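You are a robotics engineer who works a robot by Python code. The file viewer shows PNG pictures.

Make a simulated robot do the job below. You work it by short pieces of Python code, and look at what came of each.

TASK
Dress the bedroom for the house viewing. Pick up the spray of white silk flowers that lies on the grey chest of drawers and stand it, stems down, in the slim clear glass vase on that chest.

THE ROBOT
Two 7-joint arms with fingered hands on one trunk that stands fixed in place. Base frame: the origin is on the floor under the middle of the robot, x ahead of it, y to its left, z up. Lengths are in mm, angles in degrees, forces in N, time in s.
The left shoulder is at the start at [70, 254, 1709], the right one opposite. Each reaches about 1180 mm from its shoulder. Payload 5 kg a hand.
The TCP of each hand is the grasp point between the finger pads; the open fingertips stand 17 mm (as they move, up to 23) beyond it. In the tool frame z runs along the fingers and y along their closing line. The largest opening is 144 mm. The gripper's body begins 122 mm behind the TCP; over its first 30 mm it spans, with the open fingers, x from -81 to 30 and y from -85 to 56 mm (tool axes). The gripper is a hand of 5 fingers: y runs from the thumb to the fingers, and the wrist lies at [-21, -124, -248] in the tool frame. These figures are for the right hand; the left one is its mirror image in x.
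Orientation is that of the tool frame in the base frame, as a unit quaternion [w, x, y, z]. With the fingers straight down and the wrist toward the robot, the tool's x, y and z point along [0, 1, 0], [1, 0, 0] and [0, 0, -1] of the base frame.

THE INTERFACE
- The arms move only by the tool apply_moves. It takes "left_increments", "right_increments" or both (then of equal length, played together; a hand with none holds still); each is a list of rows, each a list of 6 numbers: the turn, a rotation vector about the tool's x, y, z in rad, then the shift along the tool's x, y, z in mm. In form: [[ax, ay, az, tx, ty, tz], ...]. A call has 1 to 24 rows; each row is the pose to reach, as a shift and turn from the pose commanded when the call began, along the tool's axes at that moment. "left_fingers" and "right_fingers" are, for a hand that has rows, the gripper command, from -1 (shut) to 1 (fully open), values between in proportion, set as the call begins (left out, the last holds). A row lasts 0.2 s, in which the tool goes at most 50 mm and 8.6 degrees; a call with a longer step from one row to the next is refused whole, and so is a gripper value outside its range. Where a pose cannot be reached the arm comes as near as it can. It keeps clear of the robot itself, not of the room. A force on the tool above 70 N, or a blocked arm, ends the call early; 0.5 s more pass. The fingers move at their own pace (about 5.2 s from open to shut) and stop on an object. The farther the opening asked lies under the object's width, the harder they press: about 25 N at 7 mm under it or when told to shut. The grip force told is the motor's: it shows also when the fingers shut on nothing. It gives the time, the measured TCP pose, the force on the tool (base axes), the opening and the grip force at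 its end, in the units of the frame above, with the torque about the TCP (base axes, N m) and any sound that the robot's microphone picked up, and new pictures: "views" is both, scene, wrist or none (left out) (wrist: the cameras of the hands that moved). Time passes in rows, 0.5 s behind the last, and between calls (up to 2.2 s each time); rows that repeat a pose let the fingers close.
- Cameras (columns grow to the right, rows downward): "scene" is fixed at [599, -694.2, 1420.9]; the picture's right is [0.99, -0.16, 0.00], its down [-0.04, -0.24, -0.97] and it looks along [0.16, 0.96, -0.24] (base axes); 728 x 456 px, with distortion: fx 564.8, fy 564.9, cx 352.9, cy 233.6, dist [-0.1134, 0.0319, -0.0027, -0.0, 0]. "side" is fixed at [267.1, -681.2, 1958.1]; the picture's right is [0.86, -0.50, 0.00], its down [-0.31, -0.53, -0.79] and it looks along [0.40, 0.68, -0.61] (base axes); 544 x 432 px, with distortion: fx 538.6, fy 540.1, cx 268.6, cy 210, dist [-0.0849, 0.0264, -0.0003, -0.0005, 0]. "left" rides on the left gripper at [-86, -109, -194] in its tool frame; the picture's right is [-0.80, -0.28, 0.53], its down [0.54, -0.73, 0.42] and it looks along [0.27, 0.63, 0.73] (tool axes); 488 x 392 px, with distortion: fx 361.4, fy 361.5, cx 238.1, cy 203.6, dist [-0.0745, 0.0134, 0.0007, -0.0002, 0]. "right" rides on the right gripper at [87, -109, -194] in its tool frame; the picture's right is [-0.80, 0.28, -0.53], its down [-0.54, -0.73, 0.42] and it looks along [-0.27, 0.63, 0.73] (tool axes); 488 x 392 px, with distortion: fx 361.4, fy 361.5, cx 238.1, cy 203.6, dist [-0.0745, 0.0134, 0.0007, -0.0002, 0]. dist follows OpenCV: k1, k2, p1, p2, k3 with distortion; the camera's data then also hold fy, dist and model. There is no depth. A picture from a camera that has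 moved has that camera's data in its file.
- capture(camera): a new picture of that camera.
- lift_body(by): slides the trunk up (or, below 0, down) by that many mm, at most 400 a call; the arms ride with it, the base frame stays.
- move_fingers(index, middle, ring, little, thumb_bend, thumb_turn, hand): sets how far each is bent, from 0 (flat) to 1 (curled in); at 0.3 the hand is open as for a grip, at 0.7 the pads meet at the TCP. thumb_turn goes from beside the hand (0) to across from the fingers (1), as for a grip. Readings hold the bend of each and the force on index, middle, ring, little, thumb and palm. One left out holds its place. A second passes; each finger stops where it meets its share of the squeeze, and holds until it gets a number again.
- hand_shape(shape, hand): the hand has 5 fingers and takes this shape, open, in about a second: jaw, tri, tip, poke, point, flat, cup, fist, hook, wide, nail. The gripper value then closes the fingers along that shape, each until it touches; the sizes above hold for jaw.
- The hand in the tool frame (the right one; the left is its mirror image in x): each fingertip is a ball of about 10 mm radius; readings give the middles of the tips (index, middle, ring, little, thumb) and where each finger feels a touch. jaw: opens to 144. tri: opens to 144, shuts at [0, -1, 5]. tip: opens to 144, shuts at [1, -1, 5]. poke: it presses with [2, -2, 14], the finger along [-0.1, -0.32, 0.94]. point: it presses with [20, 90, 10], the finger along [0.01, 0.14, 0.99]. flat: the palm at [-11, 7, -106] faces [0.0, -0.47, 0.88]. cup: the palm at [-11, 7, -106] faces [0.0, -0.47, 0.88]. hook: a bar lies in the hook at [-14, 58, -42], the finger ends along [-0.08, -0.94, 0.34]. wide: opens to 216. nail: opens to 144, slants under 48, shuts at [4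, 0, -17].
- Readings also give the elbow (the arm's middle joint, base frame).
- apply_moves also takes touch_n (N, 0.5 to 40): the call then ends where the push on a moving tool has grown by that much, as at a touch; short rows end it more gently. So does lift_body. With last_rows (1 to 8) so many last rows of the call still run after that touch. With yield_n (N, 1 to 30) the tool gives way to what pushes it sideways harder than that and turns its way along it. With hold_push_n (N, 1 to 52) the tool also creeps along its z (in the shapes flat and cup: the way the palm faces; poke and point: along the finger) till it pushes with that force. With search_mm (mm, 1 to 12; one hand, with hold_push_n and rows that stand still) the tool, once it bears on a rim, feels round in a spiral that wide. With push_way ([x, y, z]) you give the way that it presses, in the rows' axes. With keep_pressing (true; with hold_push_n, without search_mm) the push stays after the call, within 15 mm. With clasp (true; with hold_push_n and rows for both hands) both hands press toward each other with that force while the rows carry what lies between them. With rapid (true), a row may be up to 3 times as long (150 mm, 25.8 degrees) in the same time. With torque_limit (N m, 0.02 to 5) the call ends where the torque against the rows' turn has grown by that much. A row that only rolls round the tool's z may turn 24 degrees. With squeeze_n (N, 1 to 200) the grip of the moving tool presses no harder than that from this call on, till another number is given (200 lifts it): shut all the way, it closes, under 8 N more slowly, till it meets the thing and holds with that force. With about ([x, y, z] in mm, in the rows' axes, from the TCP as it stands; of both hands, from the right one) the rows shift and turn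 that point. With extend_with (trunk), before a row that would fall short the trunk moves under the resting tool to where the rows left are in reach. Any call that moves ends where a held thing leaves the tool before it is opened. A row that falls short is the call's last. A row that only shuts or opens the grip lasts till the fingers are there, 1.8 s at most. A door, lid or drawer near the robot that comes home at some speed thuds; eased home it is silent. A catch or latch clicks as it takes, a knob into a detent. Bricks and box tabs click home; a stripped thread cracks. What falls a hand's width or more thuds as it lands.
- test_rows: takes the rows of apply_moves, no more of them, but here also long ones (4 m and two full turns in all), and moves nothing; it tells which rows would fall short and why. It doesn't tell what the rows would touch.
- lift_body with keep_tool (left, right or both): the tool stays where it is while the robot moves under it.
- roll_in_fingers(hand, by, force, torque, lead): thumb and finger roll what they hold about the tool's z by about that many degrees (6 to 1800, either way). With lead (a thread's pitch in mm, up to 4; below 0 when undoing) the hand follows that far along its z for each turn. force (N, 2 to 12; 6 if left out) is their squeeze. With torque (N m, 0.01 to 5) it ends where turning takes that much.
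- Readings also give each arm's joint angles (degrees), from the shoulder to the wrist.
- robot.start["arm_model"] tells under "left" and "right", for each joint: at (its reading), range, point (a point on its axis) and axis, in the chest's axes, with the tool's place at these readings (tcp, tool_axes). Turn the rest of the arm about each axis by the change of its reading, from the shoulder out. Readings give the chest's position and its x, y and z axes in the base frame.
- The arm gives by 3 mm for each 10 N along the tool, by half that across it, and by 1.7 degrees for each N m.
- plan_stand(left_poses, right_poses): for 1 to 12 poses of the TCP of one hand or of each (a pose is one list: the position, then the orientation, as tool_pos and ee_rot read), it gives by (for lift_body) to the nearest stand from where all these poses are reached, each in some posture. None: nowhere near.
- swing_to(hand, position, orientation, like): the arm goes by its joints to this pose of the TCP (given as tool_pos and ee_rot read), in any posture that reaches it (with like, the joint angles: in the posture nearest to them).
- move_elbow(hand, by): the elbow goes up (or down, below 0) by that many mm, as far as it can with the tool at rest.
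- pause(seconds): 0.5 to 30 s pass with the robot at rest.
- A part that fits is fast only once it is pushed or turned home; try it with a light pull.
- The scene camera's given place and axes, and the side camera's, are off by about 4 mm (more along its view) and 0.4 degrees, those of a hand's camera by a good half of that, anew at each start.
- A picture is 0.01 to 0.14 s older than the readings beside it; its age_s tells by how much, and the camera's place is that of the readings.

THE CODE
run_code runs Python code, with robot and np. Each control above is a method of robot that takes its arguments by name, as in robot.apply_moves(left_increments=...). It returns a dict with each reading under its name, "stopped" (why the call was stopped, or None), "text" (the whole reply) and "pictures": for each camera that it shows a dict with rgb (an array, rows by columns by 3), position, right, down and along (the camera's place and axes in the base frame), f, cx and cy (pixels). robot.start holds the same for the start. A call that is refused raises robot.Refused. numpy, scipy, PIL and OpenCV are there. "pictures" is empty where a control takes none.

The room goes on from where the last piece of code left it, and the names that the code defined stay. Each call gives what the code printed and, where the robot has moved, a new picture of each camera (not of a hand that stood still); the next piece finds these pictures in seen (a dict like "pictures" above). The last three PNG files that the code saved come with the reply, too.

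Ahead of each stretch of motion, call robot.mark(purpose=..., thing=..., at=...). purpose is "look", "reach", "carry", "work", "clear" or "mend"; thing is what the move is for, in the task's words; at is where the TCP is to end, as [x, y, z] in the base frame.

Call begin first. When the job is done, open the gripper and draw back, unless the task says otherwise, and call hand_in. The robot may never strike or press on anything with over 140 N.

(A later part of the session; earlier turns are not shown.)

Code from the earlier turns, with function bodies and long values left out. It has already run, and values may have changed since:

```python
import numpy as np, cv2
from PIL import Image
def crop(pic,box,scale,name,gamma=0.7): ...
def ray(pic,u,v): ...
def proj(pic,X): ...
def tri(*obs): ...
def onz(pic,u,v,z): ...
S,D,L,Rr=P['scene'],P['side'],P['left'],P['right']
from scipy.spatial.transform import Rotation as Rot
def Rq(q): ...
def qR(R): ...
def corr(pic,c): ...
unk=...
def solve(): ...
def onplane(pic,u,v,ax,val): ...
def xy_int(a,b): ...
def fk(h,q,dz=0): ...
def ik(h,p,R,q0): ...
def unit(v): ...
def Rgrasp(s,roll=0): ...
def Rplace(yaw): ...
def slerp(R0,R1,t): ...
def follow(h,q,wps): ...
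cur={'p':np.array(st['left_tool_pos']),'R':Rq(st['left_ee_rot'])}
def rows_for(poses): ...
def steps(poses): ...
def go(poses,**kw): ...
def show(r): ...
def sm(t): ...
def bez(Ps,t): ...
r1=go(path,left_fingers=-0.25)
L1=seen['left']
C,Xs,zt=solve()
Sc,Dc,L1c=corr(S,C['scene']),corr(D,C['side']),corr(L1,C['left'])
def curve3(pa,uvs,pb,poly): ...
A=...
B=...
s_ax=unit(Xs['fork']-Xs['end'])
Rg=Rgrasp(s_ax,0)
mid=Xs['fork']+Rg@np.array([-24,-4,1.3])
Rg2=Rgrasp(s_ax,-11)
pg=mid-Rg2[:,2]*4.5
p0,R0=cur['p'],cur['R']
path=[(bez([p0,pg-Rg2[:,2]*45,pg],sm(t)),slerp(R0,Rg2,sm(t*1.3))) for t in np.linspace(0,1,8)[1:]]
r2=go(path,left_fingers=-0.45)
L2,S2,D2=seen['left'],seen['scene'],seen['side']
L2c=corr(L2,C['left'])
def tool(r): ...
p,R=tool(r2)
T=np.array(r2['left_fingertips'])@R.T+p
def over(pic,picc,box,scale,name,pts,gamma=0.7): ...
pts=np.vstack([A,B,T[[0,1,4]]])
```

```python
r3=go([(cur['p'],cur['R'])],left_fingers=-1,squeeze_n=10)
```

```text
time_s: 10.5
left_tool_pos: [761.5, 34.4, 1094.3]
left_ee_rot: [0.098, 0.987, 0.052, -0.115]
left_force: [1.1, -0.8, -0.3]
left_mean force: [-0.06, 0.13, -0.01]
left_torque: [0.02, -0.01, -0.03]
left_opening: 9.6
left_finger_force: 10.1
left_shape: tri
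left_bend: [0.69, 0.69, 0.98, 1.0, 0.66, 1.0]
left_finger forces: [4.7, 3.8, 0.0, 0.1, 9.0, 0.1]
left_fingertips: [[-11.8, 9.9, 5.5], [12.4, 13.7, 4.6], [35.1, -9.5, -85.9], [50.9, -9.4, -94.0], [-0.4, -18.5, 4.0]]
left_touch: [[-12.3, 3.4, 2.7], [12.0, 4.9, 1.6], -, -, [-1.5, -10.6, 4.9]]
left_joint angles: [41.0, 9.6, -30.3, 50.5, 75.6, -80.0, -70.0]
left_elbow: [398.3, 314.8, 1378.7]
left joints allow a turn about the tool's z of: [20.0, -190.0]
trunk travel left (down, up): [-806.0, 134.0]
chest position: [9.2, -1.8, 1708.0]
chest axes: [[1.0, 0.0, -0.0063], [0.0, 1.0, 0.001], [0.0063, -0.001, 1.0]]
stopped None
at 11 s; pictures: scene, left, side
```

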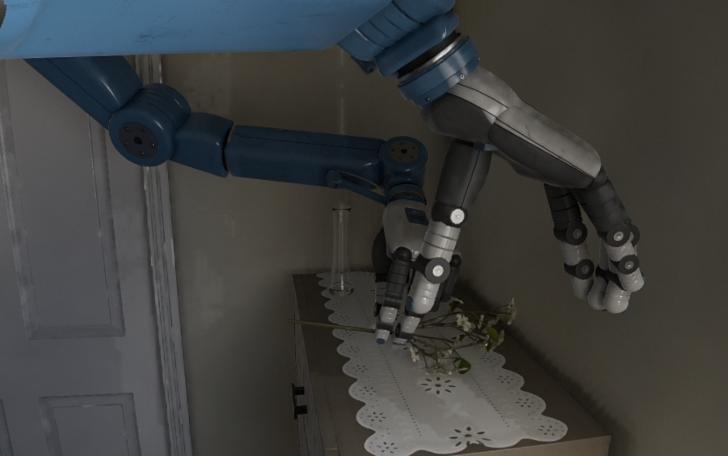

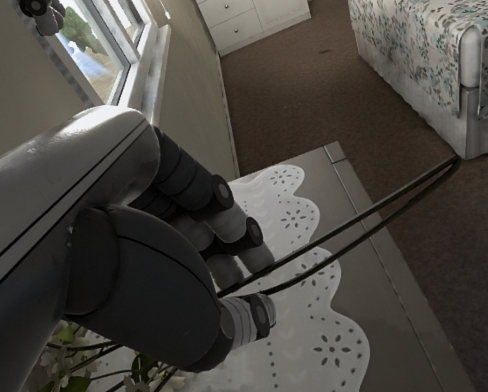

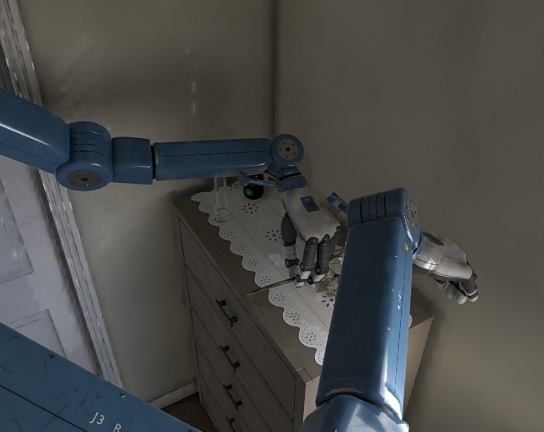

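```python
L3,S3,D3=seen['left'],seen['scene'],seen['side']
rim=Xs['rim'].copy()
Rp=Rplace(52);ptop=np.array([rim[0],rim[1],rim[2]+146+28])
p0,R0=cur['p'],cur['R']
N=24
def carry(t):return bez([p0,p0+[0,0,230],ptop+[0,-230,15],ptop],t),slerp(R0,Rp,sm((t-0.04)/0.92))
q=np.array(r3['left_joint angles'])
ts=np.linspace(0,1,N+1)[1:]
for t in ts:
    p,R=carry(t);q,e=ik('left',p,R,q);J=fk('left',q)[2]
    print(round(t,2),p.round(0),q.round(0),'elb',J[3].round(0),'cam',(p+R@[-86,-109,-194]).round(0),'end',(p+R@[-146,0,4]).round(0),'head',(p+R@[200,0,4]).round(0))
print(steps([carry(t) for t in ts]))
print(robot.test_rows(left_increments=rows_for([carry(t) for t in ts]))['text'])
```

```text
0.04 [ 764.   36. 1122.] [ 42.  10. -30.  51.  76. -81. -69.] elb [ 406.  315. 1386.] cam [ 709.  176. 1307.] end [ 622.   23. 1153.] head [ 957.   51. 1071.]
0.08 [ 764.   38. 1148.] [ 42.  11. -30.  56.  76. -82. -65.] elb [ 402.  326. 1385.] cam [ 706.  176. 1334.] end [ 621.   25. 1178.] head [ 957.   54. 1099.]
0.12 [ 763.   41. 1173.] [ 41.  13. -30.  62.  75. -83. -61.] elb [ 397.  338. 1382.] cam [ 699.  176. 1359.] end [ 620.   26. 1198.] head [ 957.   61. 1129.]
0.17 [ 763.   46. 1196.] [ 40.  14. -30.  68.  73. -82. -57.] elb [ 390.  352. 1379.] cam [ 688.  174. 1383.] end [ 619.   27. 1215.] head [ 958.   71. 1161.]
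0.21 [ 762.   52. 1217.] [ 39.  16. -30.  75.  70. -82. -53.] elb [ 382.  367. 1377.] cam [ 673.  171. 1405.] end [ 618.   29. 1227.] head [ 958.   83. 1195.]
0.25 [ 761.   60. 1237.] [ 38.  18. -31.  81.  66. -81. -49.] elb [ 374.  381. 1374.] cam [ 656.  167. 1423.] end [ 618.   32. 1236.] head [ 957.   98. 1230.]
0.29 [ 760.   69. 1256.] [ 38.  20. -31.  88.  61. -80. -46.] elb [ 366.  395. 1373.] cam [ 637.  161. 1438.] end [ 619.   36. 1241.] head [ 955.  113. 1266.]
0.33 [ 759.   79. 1273.] [ 37.  21. -32.  94.  55. -79. -42.] elb [ 358.  407. 1371.] cam [ 617.  156. 1448.] end [ 621.   42. 1244.] head [ 950.  130. 1303.]
0.38 [ 758.   90. 1288.] [ 36.  23. -33. 100.  49. -78. -39.] elb [ 349.  419. 1369.] cam [ 597.  149. 1453.] end [ 625.   49. 1244.] head [ 943.  147. 1339.]
0.42 [ 757.  103. 1302.] [ 34.  24. -34. 105.  41. -78. -36.] elb [ 340.  429. 1367.] cam [ 577.  143. 1454.] end [ 631.   59. 1242.] head [ 933.  164. 1376.]
0.46 [ 756.  117. 1315.] [ 33.  25. -35. 110.  33. -78. -33.] elb [ 330.  437. 1363.] cam [ 560.  138. 1449.] end [ 639.   72. 1239.] head [ 920.  180. 1410.]
0.5 [ 755.  132. 1326.] [ 32.  26. -36. 114.  24. -78. -31.] elb [ 320.  444. 1360.] cam [ 545.  135. 1440.] end [ 649.   88. 1236.] head [ 904.  195. 1443.]
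0.54 [ 754.  148. 1336.] [ 30.  27. -38. 117.  15. -77. -29.] elb [ 309.  451. 1355.] cam [ 533.  133. 1427.] end [ 660.  106. 1232.] head [ 887.  209. 1472.]
0.58 [ 752.  165. 1345.] [ 29.  28. -40. 119.   6. -77. -28.] elb [ 296.  457. 1350.] cam [ 525.  135. 1411.] end [ 672.  127. 1230.] head [ 868.  223. 1498.]
0.62 [ 751.  184. 1353.] [ 27.  29. -41. 121.  -3. -76. -26.] elb [ 283.  463. 1346.] cam [ 520.  139. 1394.] end [ 685.  150. 1228.] head [ 848.  235. 1520.]
0.67 [ 750.  204. 1360.] [ 25.  30. -42. 121. -12. -74. -25.] elb [ 269.  470. 1342.] cam [ 519.  147. 1375.] end [ 697.  176. 1226.] head [ 829.  248. 1538.]
0.71 [ 749.  225. 1365.] [ 23.  32. -43. 121. -20. -73. -23.] elb [ 255.  478. 1340.] cam [ 520.  158. 1356.] end [ 709.  203. 1226.] head [ 810.  261. 1552.]
0.75 [ 748.  246. 1369.] [ 21.  33. -44. 121. -27. -71. -21.] elb [ 242.  488. 1339.] cam [ 523.  173. 1339.] end [ 720.  231. 1227.] head [ 793.  275. 1562.]
0.79 [ 747.  270. 1373.] [ 20.  34. -44. 120. -33. -69. -18.] elb [ 230.  498. 1341.] cam [ 528.  191. 1323.] end [ 730.  260. 1228.] head [ 778.  290. 1569.]
0.83 [ 747.  294. 1375.] [ 18.  36. -43. 119. -38. -68. -16.] elb [ 218.  510. 1344.] cam [ 532.  212. 1310.] end [ 737.  289. 1229.] head [ 765.  307. 1574.]
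0.88 [ 746.  319. 1376.] [ 17.  38. -42. 119. -42. -66. -13.] elb [ 207.  524. 1350.] cam [ 536.  235. 1300.] end [ 743.  318. 1230.] head [ 756.  327. 1576.]
0.92 [ 746.  345. 1377.] [ 16.  40. -41. 118. -44. -65. -10.] elb [ 197.  539. 1358.] cam [ 539.  260. 1293.] end [ 747.  347. 1231.] head [ 750.  350. 1577.]
0.96 [ 745.  372. 1376.] [ 15.  43. -40. 118. -44. -63.  -8.] elb [ 187.  557. 1369.] cam [ 540.  287. 1290.] end [ 748.  376. 1230.] head [ 748.  376. 1576.]
1.0 [ 745.  401. 1375.] [ 13.  46. -39. 118. -43. -61.  -6.] elb [ 176.  576. 1383.] cam [ 540.  315. 1289.] end [ 748.  404. 1229.] head [ 748.  404. 1575.]
(np.float64(28.292090985869972), np.float64(7.773777145604916))
every row is in reach
left fingertips at the last pose, as now bent (base frame): [[755.0, 398.0, 1365.0], [756.0, 396.0, 1390.0], [682.0, 339.0, 1412.0], [677.0, 332.0, 1428.0], [730.0, 415.0, 1377.0]]
at 11 s; pictures: scene, side
```

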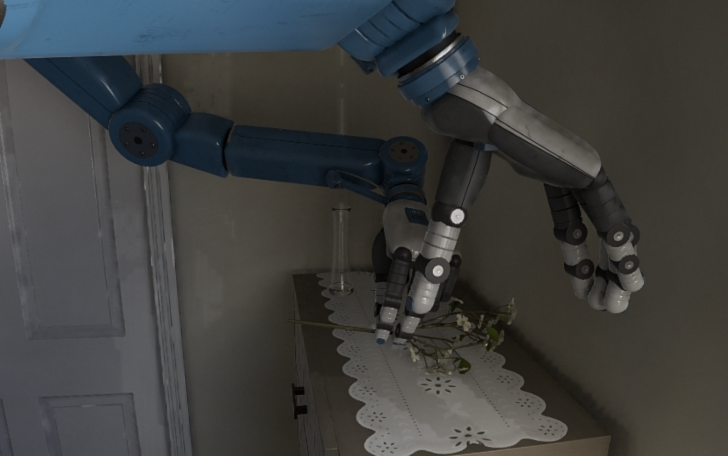

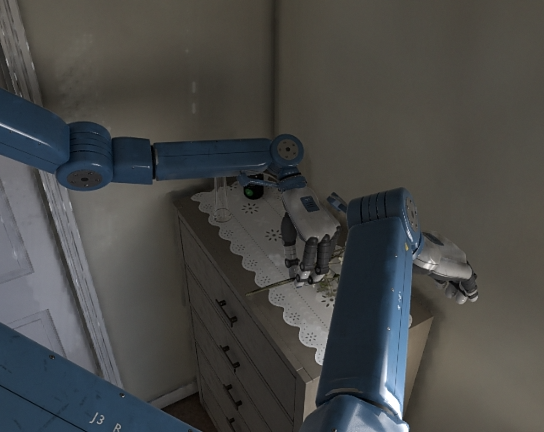

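```python
def mk(yaw,a,b,midroll):
    Rp=Rplace(yaw)
    def f(t):
        s=sm((t-a)/(b-a))
        return bez([p0,p0+[-10,0,240],ptop+[0,-230,20],ptop],t),slerp(R0,Rp,s)@Rot.from_euler('x',midroll*4*s*(1-s),degrees=True).as_matrix()
    return f
for yaw in (40,55,70,85):
  for a,b in ((.04,.96),(.25,1)):
    for mr in (0,-20):
        f=mk(yaw,a,b,mr);q=np.array(r3['left_joint angles']);E=[]
        for t in ts:
            q,e=ik('left',*f(t),q);E.append(fk('left',q)[2][3])
        qe=q.copy()
        for dz in (40,80,120,146):
            q,e=ik('left',ptop-[0,0,dz],f(1)[1],q);E.append(fk('left',q)[2][3])
        E=np.array(E);print(yaw,a,mr,'maxy',E[:,1].max().round(),'top',qe.round(),'down',q.round(),E[-1].round(),np.round(steps([f(t) for t in ts]),1))
```

```text
40 0.04 0 maxy 551.0 top [ -0.  41. -19. 119. -38. -37. -17.] down [ -6.  25. -13. 103. -67. -20.  -1.] [  57.  448. 1281.] [29.1  7.5]
40 0.04 -20 maxy 461.0 top [ -5.  17.  -0. 119. -11. -26. -63.] down [ -8.   9.   3. 103. -17.  -6. -65.] [  42.  327. 1246.] [29.1  7.8]
40 0.25 0 maxy 517.0 top [ -2.  35. -14. 119. -33. -33. -26.] down [ -8.  16.  -4. 103. -56. -11. -19.] [  44.  380. 1257.] [29.1  9.2]
40 0.25 -20 maxy 487.0 top [ -5.  14.   2. 119.  -5. -25. -72.] down [ -8.   8.   3. 103.  -9.  -6. -73.] [  42.  321. 1245.] [29.1  9.6]
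55 0.04 0 maxy 576.0 top [ 17.  46. -43. 117. -43. -67.  -4.] down [ 13.  41. -48. 101. -58. -61.  11.] [ 178.  539. 1352.] [29.1  7.8]
55 0.04 -20 maxy 450.0 top [  1.  20. -13. 117. -44. -44. -32.] down [ -4.  13. -10. 101. -70. -31.  -9.] [  76.  354. 1250.] [29.1  8.3]
55 0.25 0 maxy 563.0 top [ 14.  44. -39. 117. -44. -64.  -7.] down [ 10.  39. -43. 101. -60. -59.   9.] [ 164.  527. 1338.] [29.1  9.6]
55 0.25 -20 maxy 481.0 top [ -0.  14.  -8. 117. -43. -40. -39.] down [ -5.   4.  -2. 101. -71. -21. -17.] [  68.  285. 1240.] [29.1 10.1]
70 0.04 0 maxy 551.0 top [ 32.  43. -58. 111. -41. -88.  -1.] down [ 27.  38. -63.  95. -50. -84.  13.] [ 261.  516. 1369.] [29.1  8.3]
70 0.04 -20 maxy 459.0 top [ 14.  28. -32. 111. -52. -72. -17.] down [ 11.  26. -36.  95. -64. -67.   1.] [ 178.  439. 1290.] [29.1  8.7]
70 0.25 0 maxy 546.0 top [ 30.  42. -55. 111. -42. -87.  -3.] down [ 25.  37. -60.  95. -51. -82.  11.] [ 253.  511. 1361.] [29.1 10.1]
70 0.25 -20 maxy 476.0 top [ 12.  26. -29. 111. -54. -70. -18.] down [  9.  24. -33.  95. -65. -65.   0.] [ 169.  425. 1283.] [29.1 10.7]
85 0.04 0 maxy 514.0 top [  43.   38.  -68.  102.  -36. -106.    2.] down [  37.   32.  -71.   86.  -41. -100.   15.] [ 328.  474. 1384.] [29.1  8.7]
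85 0.04 -20 maxy 458.0 top [ 27.  29. -45. 102. -51. -94. -10.] down [ 23.  25. -49.  86. -56. -89.   5.] [ 264.  429. 1319.] [29.1  9.3]
85 0.25 0 maxy 511.0 top [  42.   37.  -66.  102.  -37. -105.    1.] down [ 36.  32. -70.  86. -42. -99.  14.] [ 324.  472. 1379.] [29.1 10.7]
85 0.25 -20 maxy 469.0 top [ 26.  28. -44. 102. -52. -93. -11.] down [ 23.  25. -48.  86. -57. -88.   5.] [ 260.  425. 1315.] [29.1 11.3]
at 11 s; pictures: none, as the robot has not moved
```

```python
f=mk(50,.04,.96,-16)
t1=[0.012,0.04,0.08,0.125,0.17,0.21,0.25,0.29,0.33,0.37,0.41,0.45,0.49,0.53,0.57,0.61,0.65,0.69,0.725,0.75]
path=[f(t) for t in t1];print(steps(path))
q=np.array(r3['left_joint angles'])
for p,R in path:
    q,e=ik('left',p,R,q);J=fk('left',q)[2]
    print(p.round(0),'elb',J[3].round(0),'wr',J[5].round(),'cam',(p+R@[-86,-109,-194]).round(0),'end',(p+R@[-146,0,4]).round(0))
print(q.round())
robot.mark(purpose='carry',thing='spray of white silk flowers',at=[float(rim[0]),float(rim[1]),1230.0])
r4=go(path)
```

```text
(np.float64(27.8461320937707), np.float64(7.628606387732056))
[ 764.   35. 1103.] elb [ 407.  308. 1386.] wr [ 823.  210. 1311.] cam [ 709.  175. 1288.] end [ 622.   23. 1134.]
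[ 763.   36. 1122.] elb [ 405.  316. 1385.] wr [ 822.  211. 1331.] cam [ 708.  176. 1307.] end [ 621.   23. 1153.]
[ 762.   38. 1148.] elb [ 400.  327. 1383.] wr [ 818.  213. 1358.] cam [ 704.  178. 1333.] end [ 619.   25. 1178.]
[ 760.   41. 1176.] elb [ 392.  342. 1378.] wr [ 807.  218. 1387.] cam [ 695.  180. 1359.] end [ 617.   26. 1201.]
[ 759.   47. 1202.] elb [ 380.  358. 1372.] wr [ 790.  224. 1414.] cam [ 681.  184. 1381.] end [ 615.   27. 1219.]
[ 758.   53. 1223.] elb [ 368.  372. 1366.] wr [ 771.  230. 1437.] cam [ 665.  187. 1397.] end [ 614.   29. 1232.]
[ 757.   60. 1242.] elb [ 354.  387. 1359.] wr [ 749.  236. 1458.] cam [ 647.  190. 1410.] end [ 614.   32. 1241.]
[ 756.   68. 1260.] elb [ 340.  401. 1354.] wr [ 724.  241. 1476.] cam [ 628.  192. 1419.] end [ 614.   36. 1246.]
[ 755.   78. 1277.] elb [ 325.  414. 1348.] wr [ 697.  244. 1492.] cam [ 609.  194. 1426.] end [ 616.   41. 1249.]
[ 754.   89. 1292.] elb [ 310.  426. 1343.] wr [ 669.  246. 1505.] cam [ 590.  195. 1429.] end [ 620.   48. 1249.]
[ 753.  101. 1306.] elb [ 294.  437. 1339.] wr [ 641.  246. 1515.] cam [ 572.  196. 1429.] end [ 626.   58. 1248.]
[ 752.  114. 1318.] elb [ 279.  446. 1334.] wr [ 614.  244. 1521.] cam [ 556.  196. 1426.] end [ 633.   70. 1245.]
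[ 751.  128. 1329.] elb [ 263.  452. 1329.] wr [ 587.  240. 1524.] cam [ 542.  196. 1421.] end [ 643.   84. 1242.]
[ 750.  143. 1339.] elb [ 247.  455. 1323.] wr [ 562.  234. 1523.] cam [ 530.  196. 1413.] end [ 653.  101. 1239.]
[ 750.  160. 1348.] elb [ 231.  455. 1316.] wr [ 540.  227. 1518.] cam [ 520.  195. 1403.] end [ 665.  120. 1236.]
[ 749.  177. 1355.] elb [ 214.  451. 1307.] wr [ 521.  220. 1509.] cam [ 514.  196. 1391.] end [ 678.  142. 1233.]
[ 748.  196. 1362.] elb [ 197.  443. 1298.] wr [ 506.  212. 1497.] cam [ 510.  197. 1377.] end [ 690.  165. 1231.]
[ 748.  215. 1367.] elb [ 180.  434. 1289.] wr [ 494.  206. 1483.] cam [ 510.  200. 1362.] end [ 702.  191. 1230.]
[ 747.  233. 1371.] elb [ 166.  424. 1281.] wr [ 488.  202. 1468.] cam [ 511.  204. 1349.] end [ 712.  214. 1230.]
[ 747.  246. 1373.] elb [ 156.  417. 1277.] wr [ 486.  201. 1458.] cam [ 514.  208. 1340.] end [ 719.  231. 1230.]
[  7.  22. -23. 124. -18. -53. -44.]
time_s: 11.9
left_tool_pos: [753.9, 44.8, 1198.1]
left_ee_rot: [0.105, 0.989, 0.07, -0.071]
left_force: [-0.2, 0.2, 0.5]
left_torque: [-0.02, -0.06, 0.02]
left_opening: 0.0
left_finger_force: 0.2
left_shape: tri
left_bend: [0.7, 0.7, 0.95, 0.96, 0.7, 1.0]
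left_finger forces: [0.0, 0.1, 0.0, 0.1, 0.1, 0.0]
left_fingertips: [[-12.0, 7.0, 5.6], [11.9, 7.2, 6.3], [36.3, -10.2, -79.3], [51.7, -11.5, -88.0], [0.0, -13.0, 3.9]]
left_joint angles: [37.5, 15.2, -28.0, 72.2, 74.2, -81.9, -56.9]
left_elbow: [373.2, 361.8, 1366.2]
left joints allow a turn about the tool's z of: [110.0, -150.0]
trunk travel left (down, up): [-806.0, 134.0]
chest position: [9.2, -0.5, 1708.7]
chest axes: [[1.0, -0.0003, -0.0054], [0.0003, 1.0, 0.0005], [0.0054, -0.0005, 1.0]]
stopped in row 5 (left hand): the held thing left the tool; the commanded pose is now the measured one
stopped stopped in row 5 (left hand): the held thing left the tool; the commanded pose is now the measured one
at 12 s; pictures: scene, left, side
```

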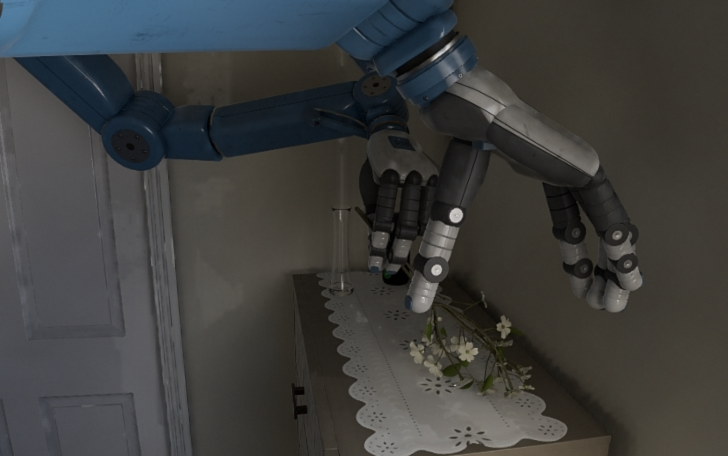

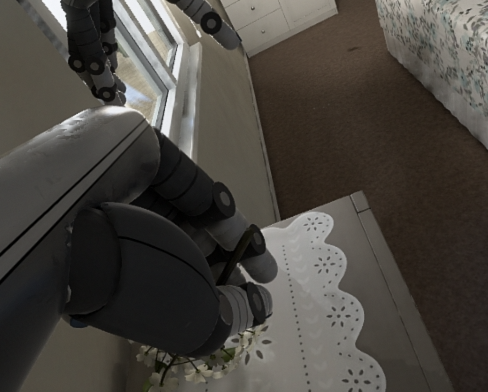

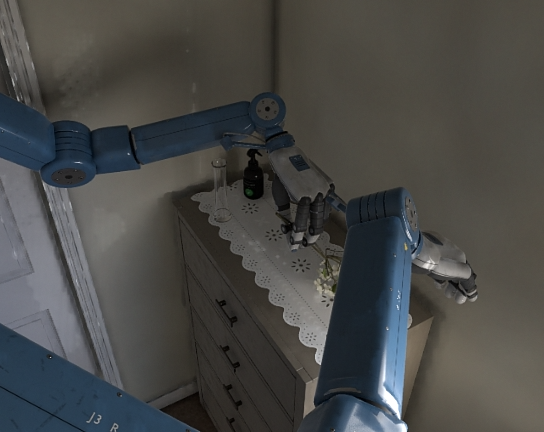

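```python
L4,S4,D4=seen['left'],seen['scene'],seen['side']
crop(S4,(330,170,550,410),5,'a.png',0.6)
crop(D4,(255,185,360,310),9,'b.png',0.6)
crop(L4,(120,170,330,392),5,'c.png',0.5)
```

```text
at 12 s; pictures: a.png, b.png, c.png
```

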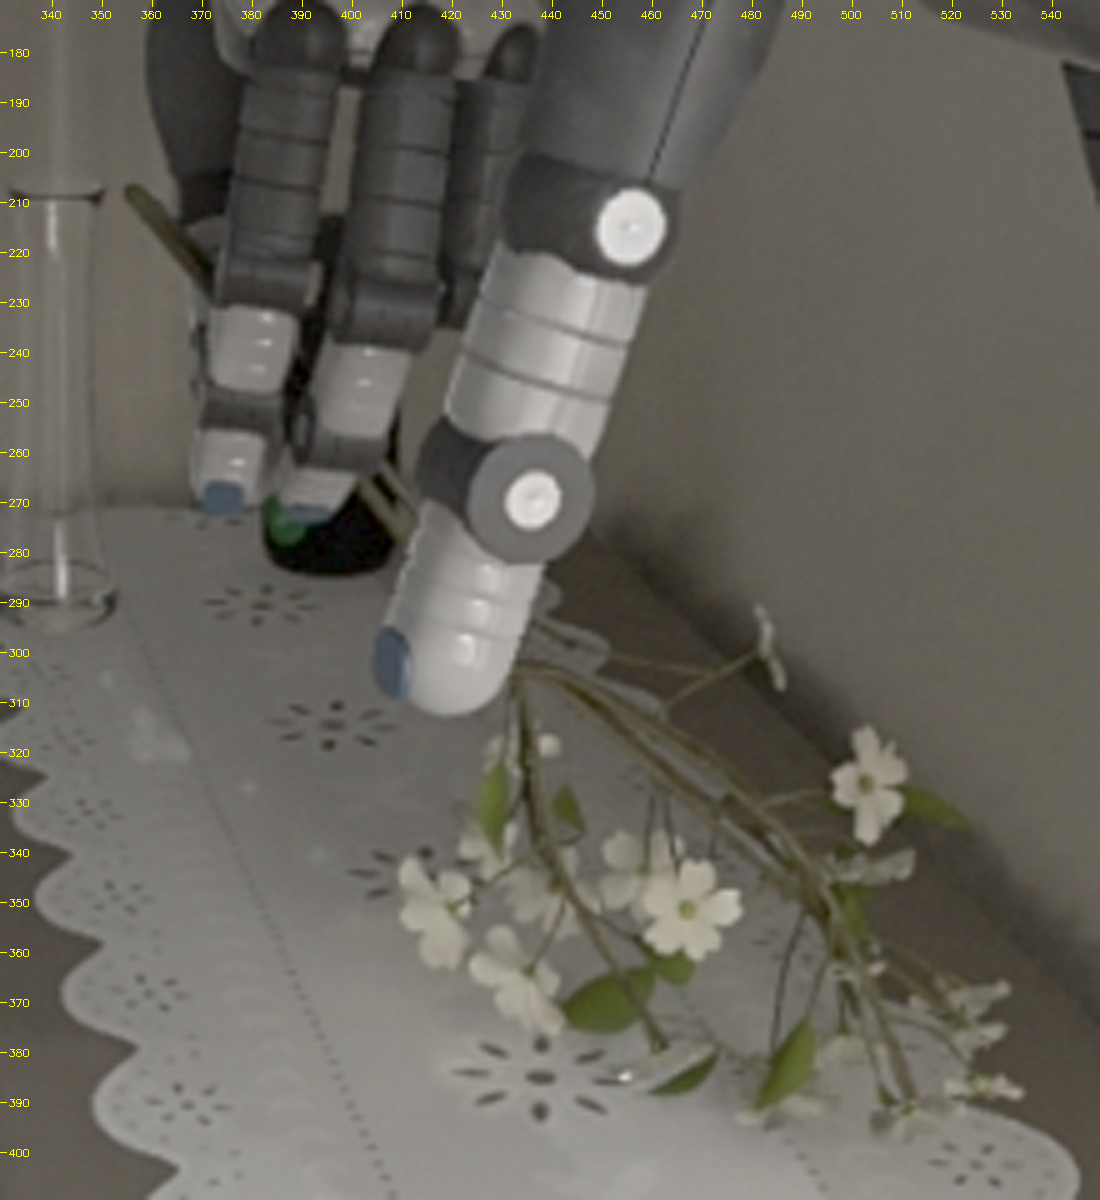

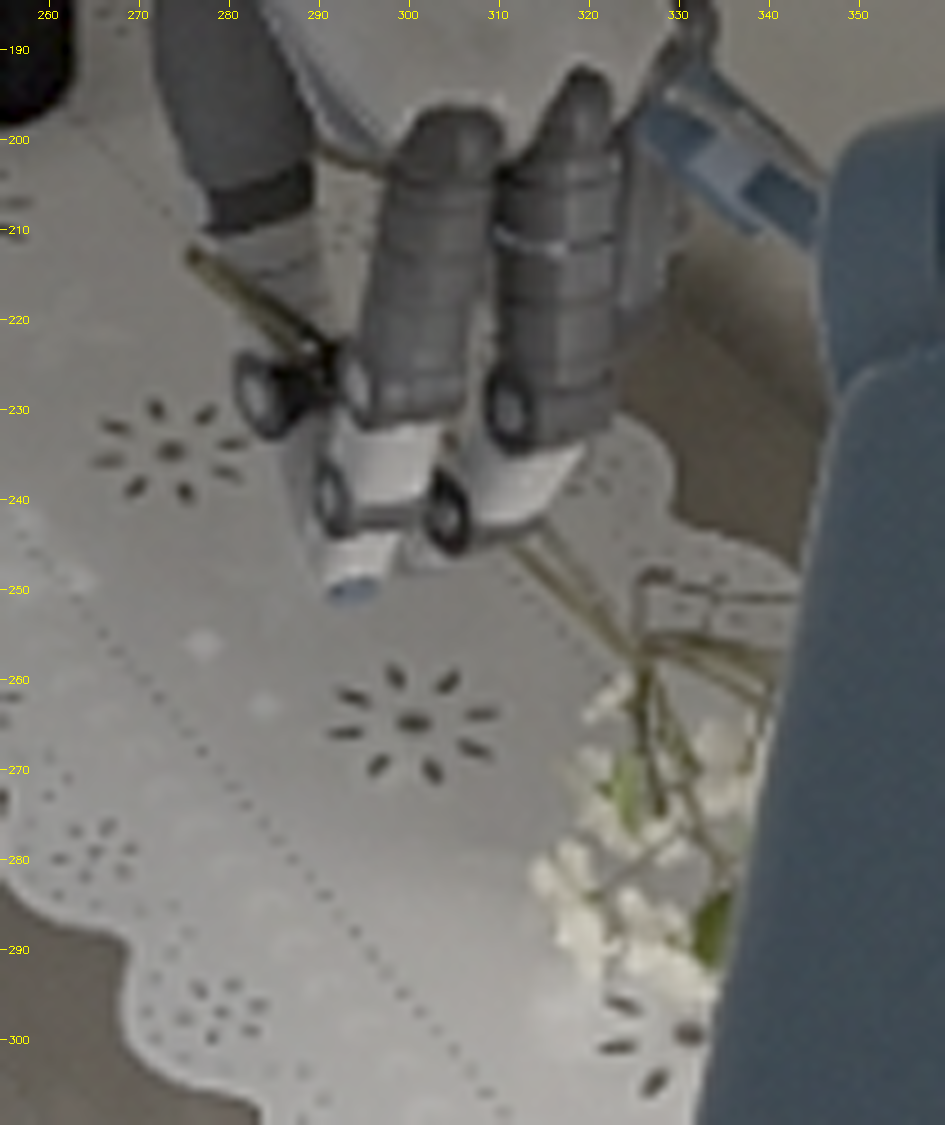

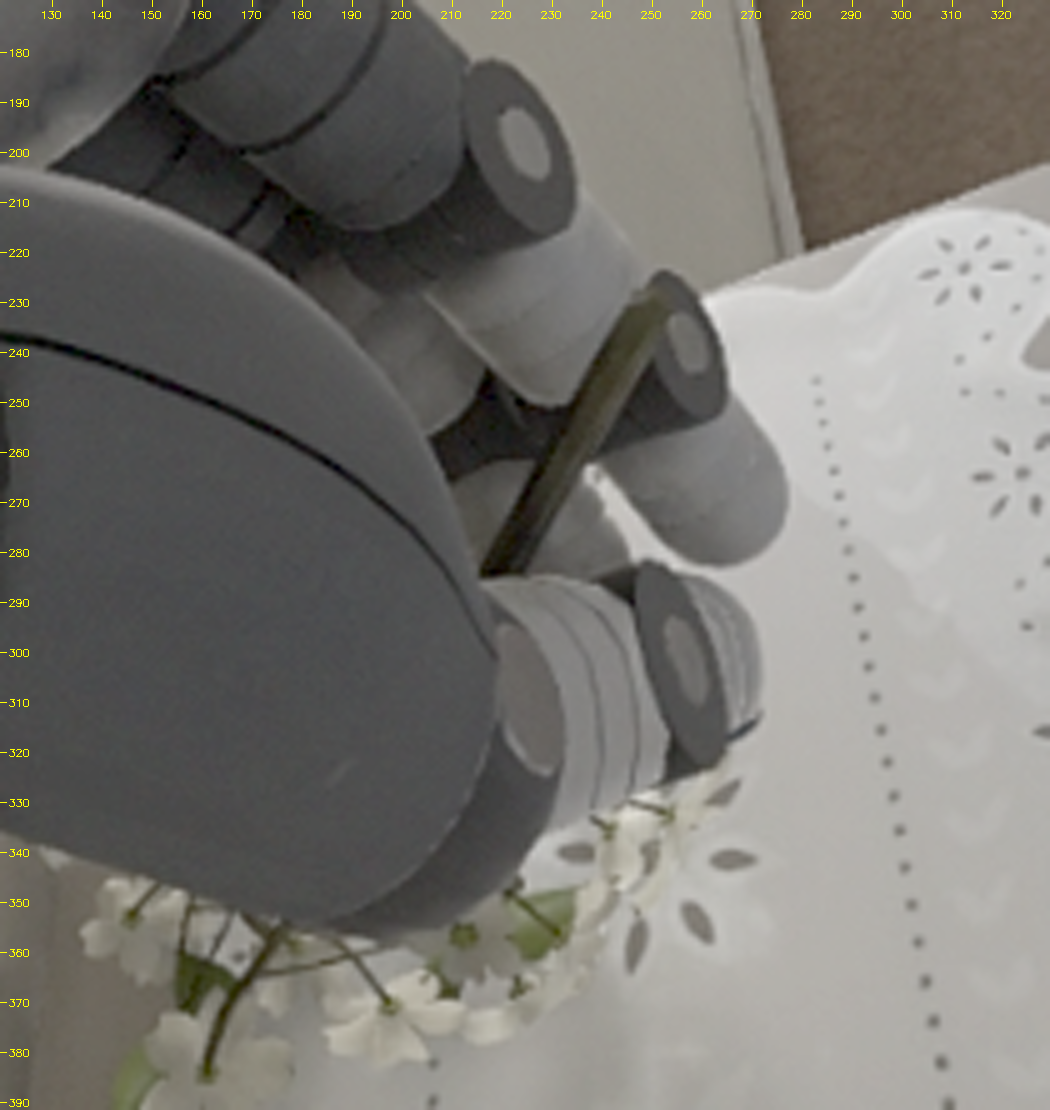

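```python
L4c=corr(L4,C['left'])
e4=tri((Sc,356,207.5),(Dc,276,213),(L4c,251,229));f4=tri((Sc,432,302),(Dc,325.5,257.5))
print(e4,f4,np.linalg.norm(e4[0]-f4[0]))
e4,f4=e4[0],f4[0];s4=unit(f4-e4);print(s4)
p,R=tool(r4)
for d in (0,50,70,80,90,100,110,172):print(d,((f4-s4*d-p)@R).round(1))
for uv in [(510,394),(487,393),(462,383),(527,388)]:print(onz(Sc,*uv,zt+2))
print('bl',tri((Sc,416,352),(Dc,317.5,284)),tri((Sc,433,366),(Dc,327,291)),tri((Sc,467,351),(L4c,197,371)),tri((Sc,503,326),(L4c,146,353)),tri((Sc,483,299),(L4c,161,385)))
crop(S3,(280,270,540,400),5,'a.png')
over(L3,corr(L3,C['left']),(190,130,470,370),4,'b.png',np.vstack([A,B]))
```

```text
(array([ 721.3,   72.5, 1267. ]), [0.9, 0.6, 1.4]) (array([ 820.8,   20.2, 1138.9]), [0.9, 0.9]) 170.42637706646227
[ 0.58382981 -0.30687738 -0.75164421]
0 [71.7 22.4 54.2]
50 [39.2 10.5 18.2]
70 [26.2  5.7  3.8]
80 [19.6  3.3 -3.4]
90 [ 13.1   1.  -10.6]
100 [  6.6  -1.4 -17.8]
110 [  0.1  -3.8 -25.1]
172 [-40.2 -18.6 -69.7]
[ 916.2  -52.1 1024.9]
[ 886.   -43.5 1024.9]
[ 861.5  -10.2 1024.9]
[ 946.6  -41.3 1024.9]
bl (array([ 800.9,   17.8, 1065.9]), [0.9, 0.9]) (array([ 820.4,    2.8, 1048.2]), [1.3, 1.3]) (array([ 878.7,   26.7, 1054.7]), [2.2, 2.2]) (array([ 921.9,   11.2, 1094.3]), [6.8, 6.8]) (array([ 897.3,   54. , 1115.1]), [17.6, 17.6])
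at 12 s; pictures: a.png, b.png
```

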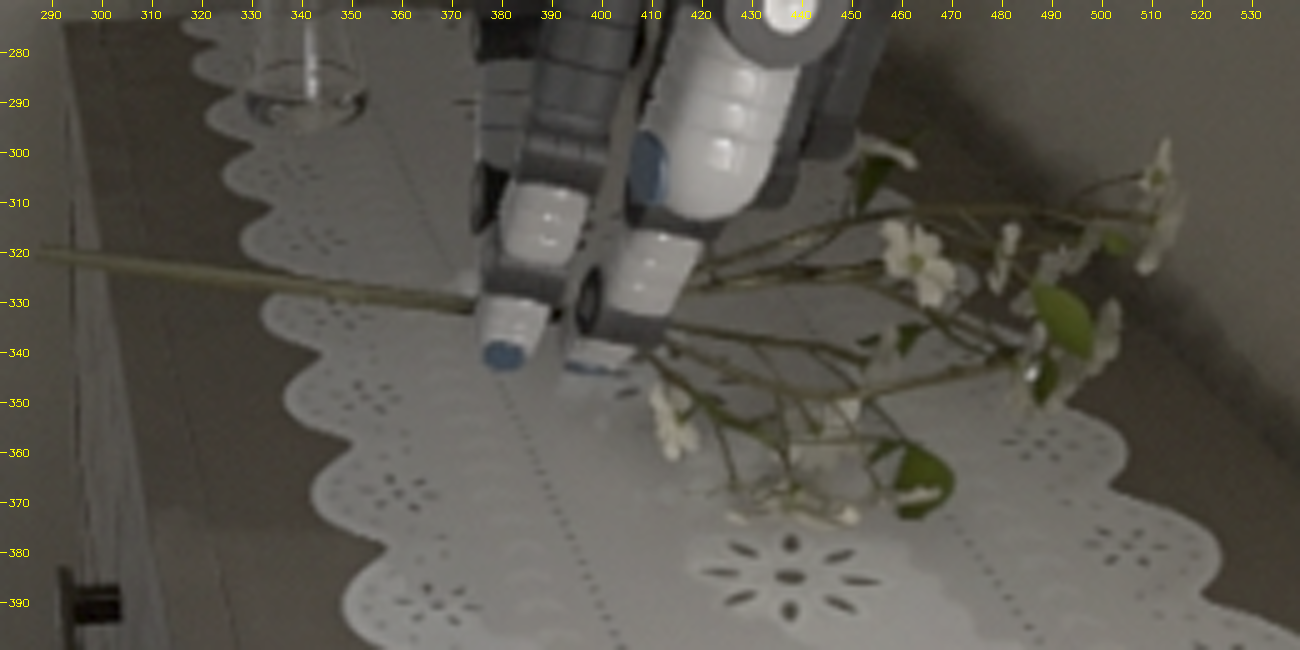

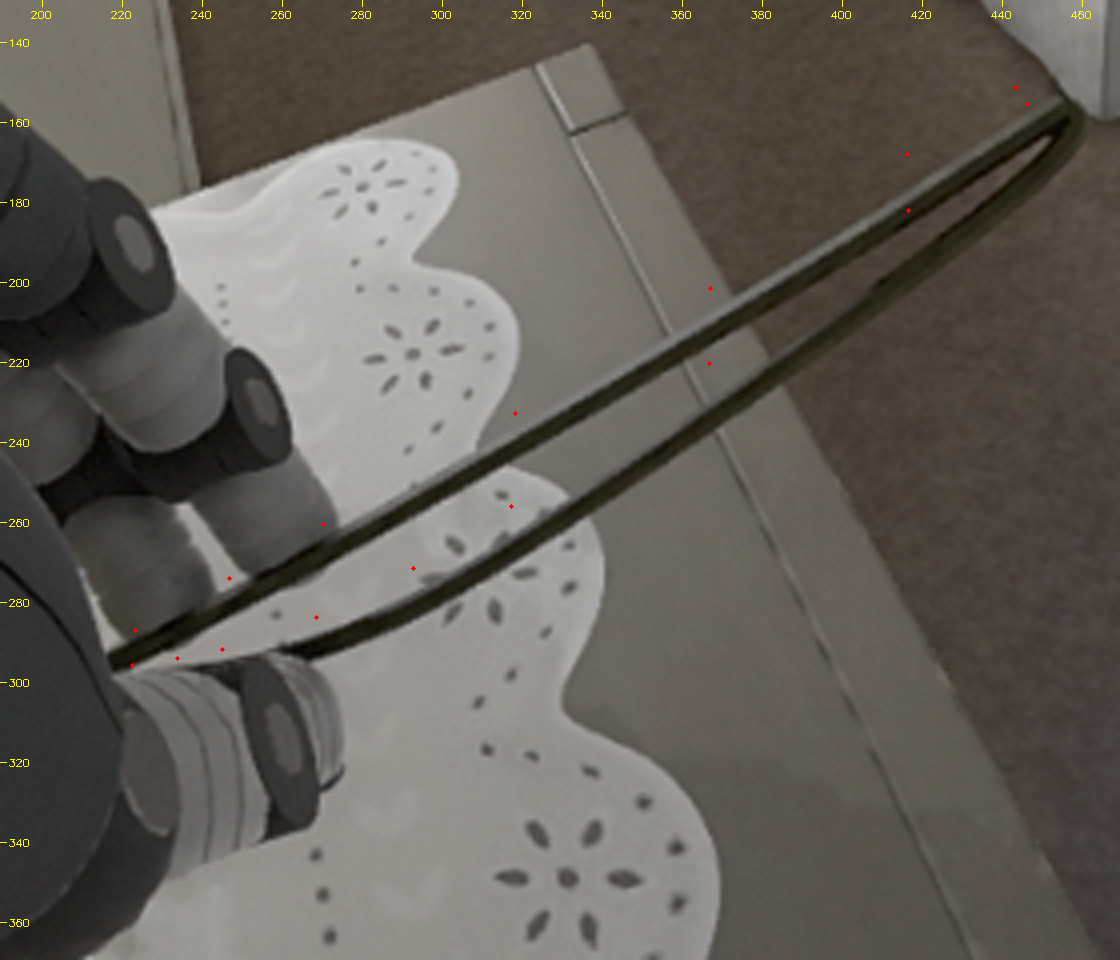

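```python
def sdir(az,el):
    a,e=np.radians([az,el]);return np.array([np.cos(a)*np.cos(e),np.sin(a)*np.cos(e),np.sin(e)])
p0,R0=cur['p'],cur['R']
pe=np.array([722,18,1088.]);Re=Rgrasp(sdir(-8,-14),-5)
path=[(bez([p0,np.array([728,28,1150.]),pe],sm(t)),slerp(R0,Re,sm(t*1.4))) for t in np.linspace(0,1,11)[1:]]
print(steps(path))
robot.mark(purpose='mend',thing='spray of white silk flowers',at=[float(v) for v in pe])
r5=go(path)
```

```text
(np.float64(17.563383773177726), np.float64(3.8377632339340315))
time_s: 14.5
left_tool_pos: [723.7, 16.5, 1085.9]
left_ee_rot: [0.036, 0.989, -0.062, -0.126]
left_force: [-0.1, -0.1, 1.0]
left_torque: [0.01, -0.03, -0.03]
left_opening: 0.0
left_finger_force: 2.8
left_shape: tri
left_bend: [0.7, 0.71, 1.0, 1.0, 0.7, 1.0]
left_finger forces: [0.0, 0.1, 0.0, 0.0, 0.0, 0.0]
left_fingertips: [[-12.3, 5.5, 5.7], [11.5, 4.5, 5.2], [35.0, -7.2, -89.3], [52.0, -9.0, -97.0], [-0.7, -9.0, 4.0]]
left_joint angles: [42.8, 7.5, -36.3, 50.0, 72.8, -86.9, -74.3]
left_elbow: [409.4, 294.9, 1386.7]
left joints allow a turn about the tool's z of: [20.0, -170.0]
trunk travel left (down, up): [-806.0, 134.0]
chest position: [10.2, -2.7, 1708.1]
chest axes: [[1.0, 0.0, -0.0063], [0.0, 1.0, 0.0012], [0.0063, -0.0012, 1.0]]
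stopped None
at 15 s; pictures: scene, left, side
```

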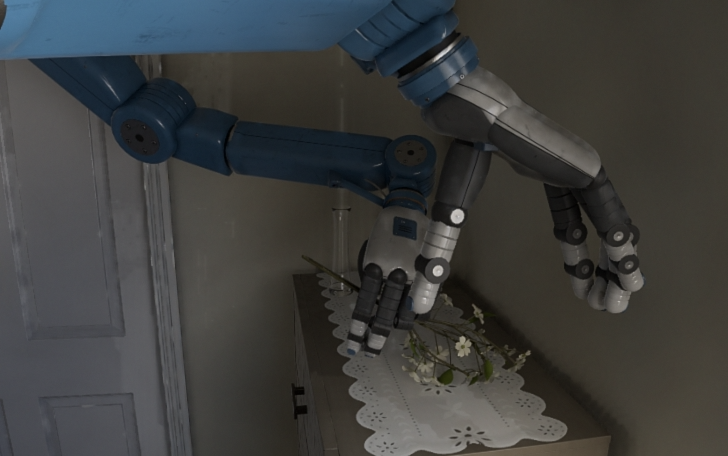

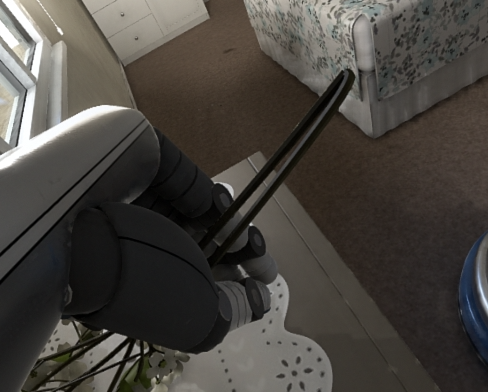

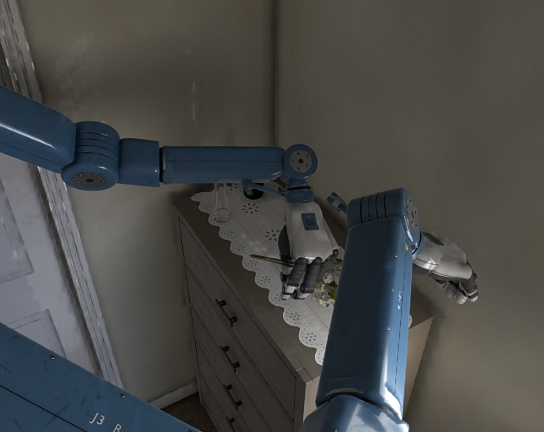

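```python
L5,S5,D5=seen['left'],seen['scene'],seen['side'];L5c=corr(L5,C['left'])
crop(S5,(290,240,540,400),5,'a.png',0.6)
crop(D5,(240,225,350,315),10,'b.png',0.6)
crop(L5,(20,50,380,392),3,'c.png',0.5)
```

```text
at 15 s; pictures: a.png, b.png, c.png
```

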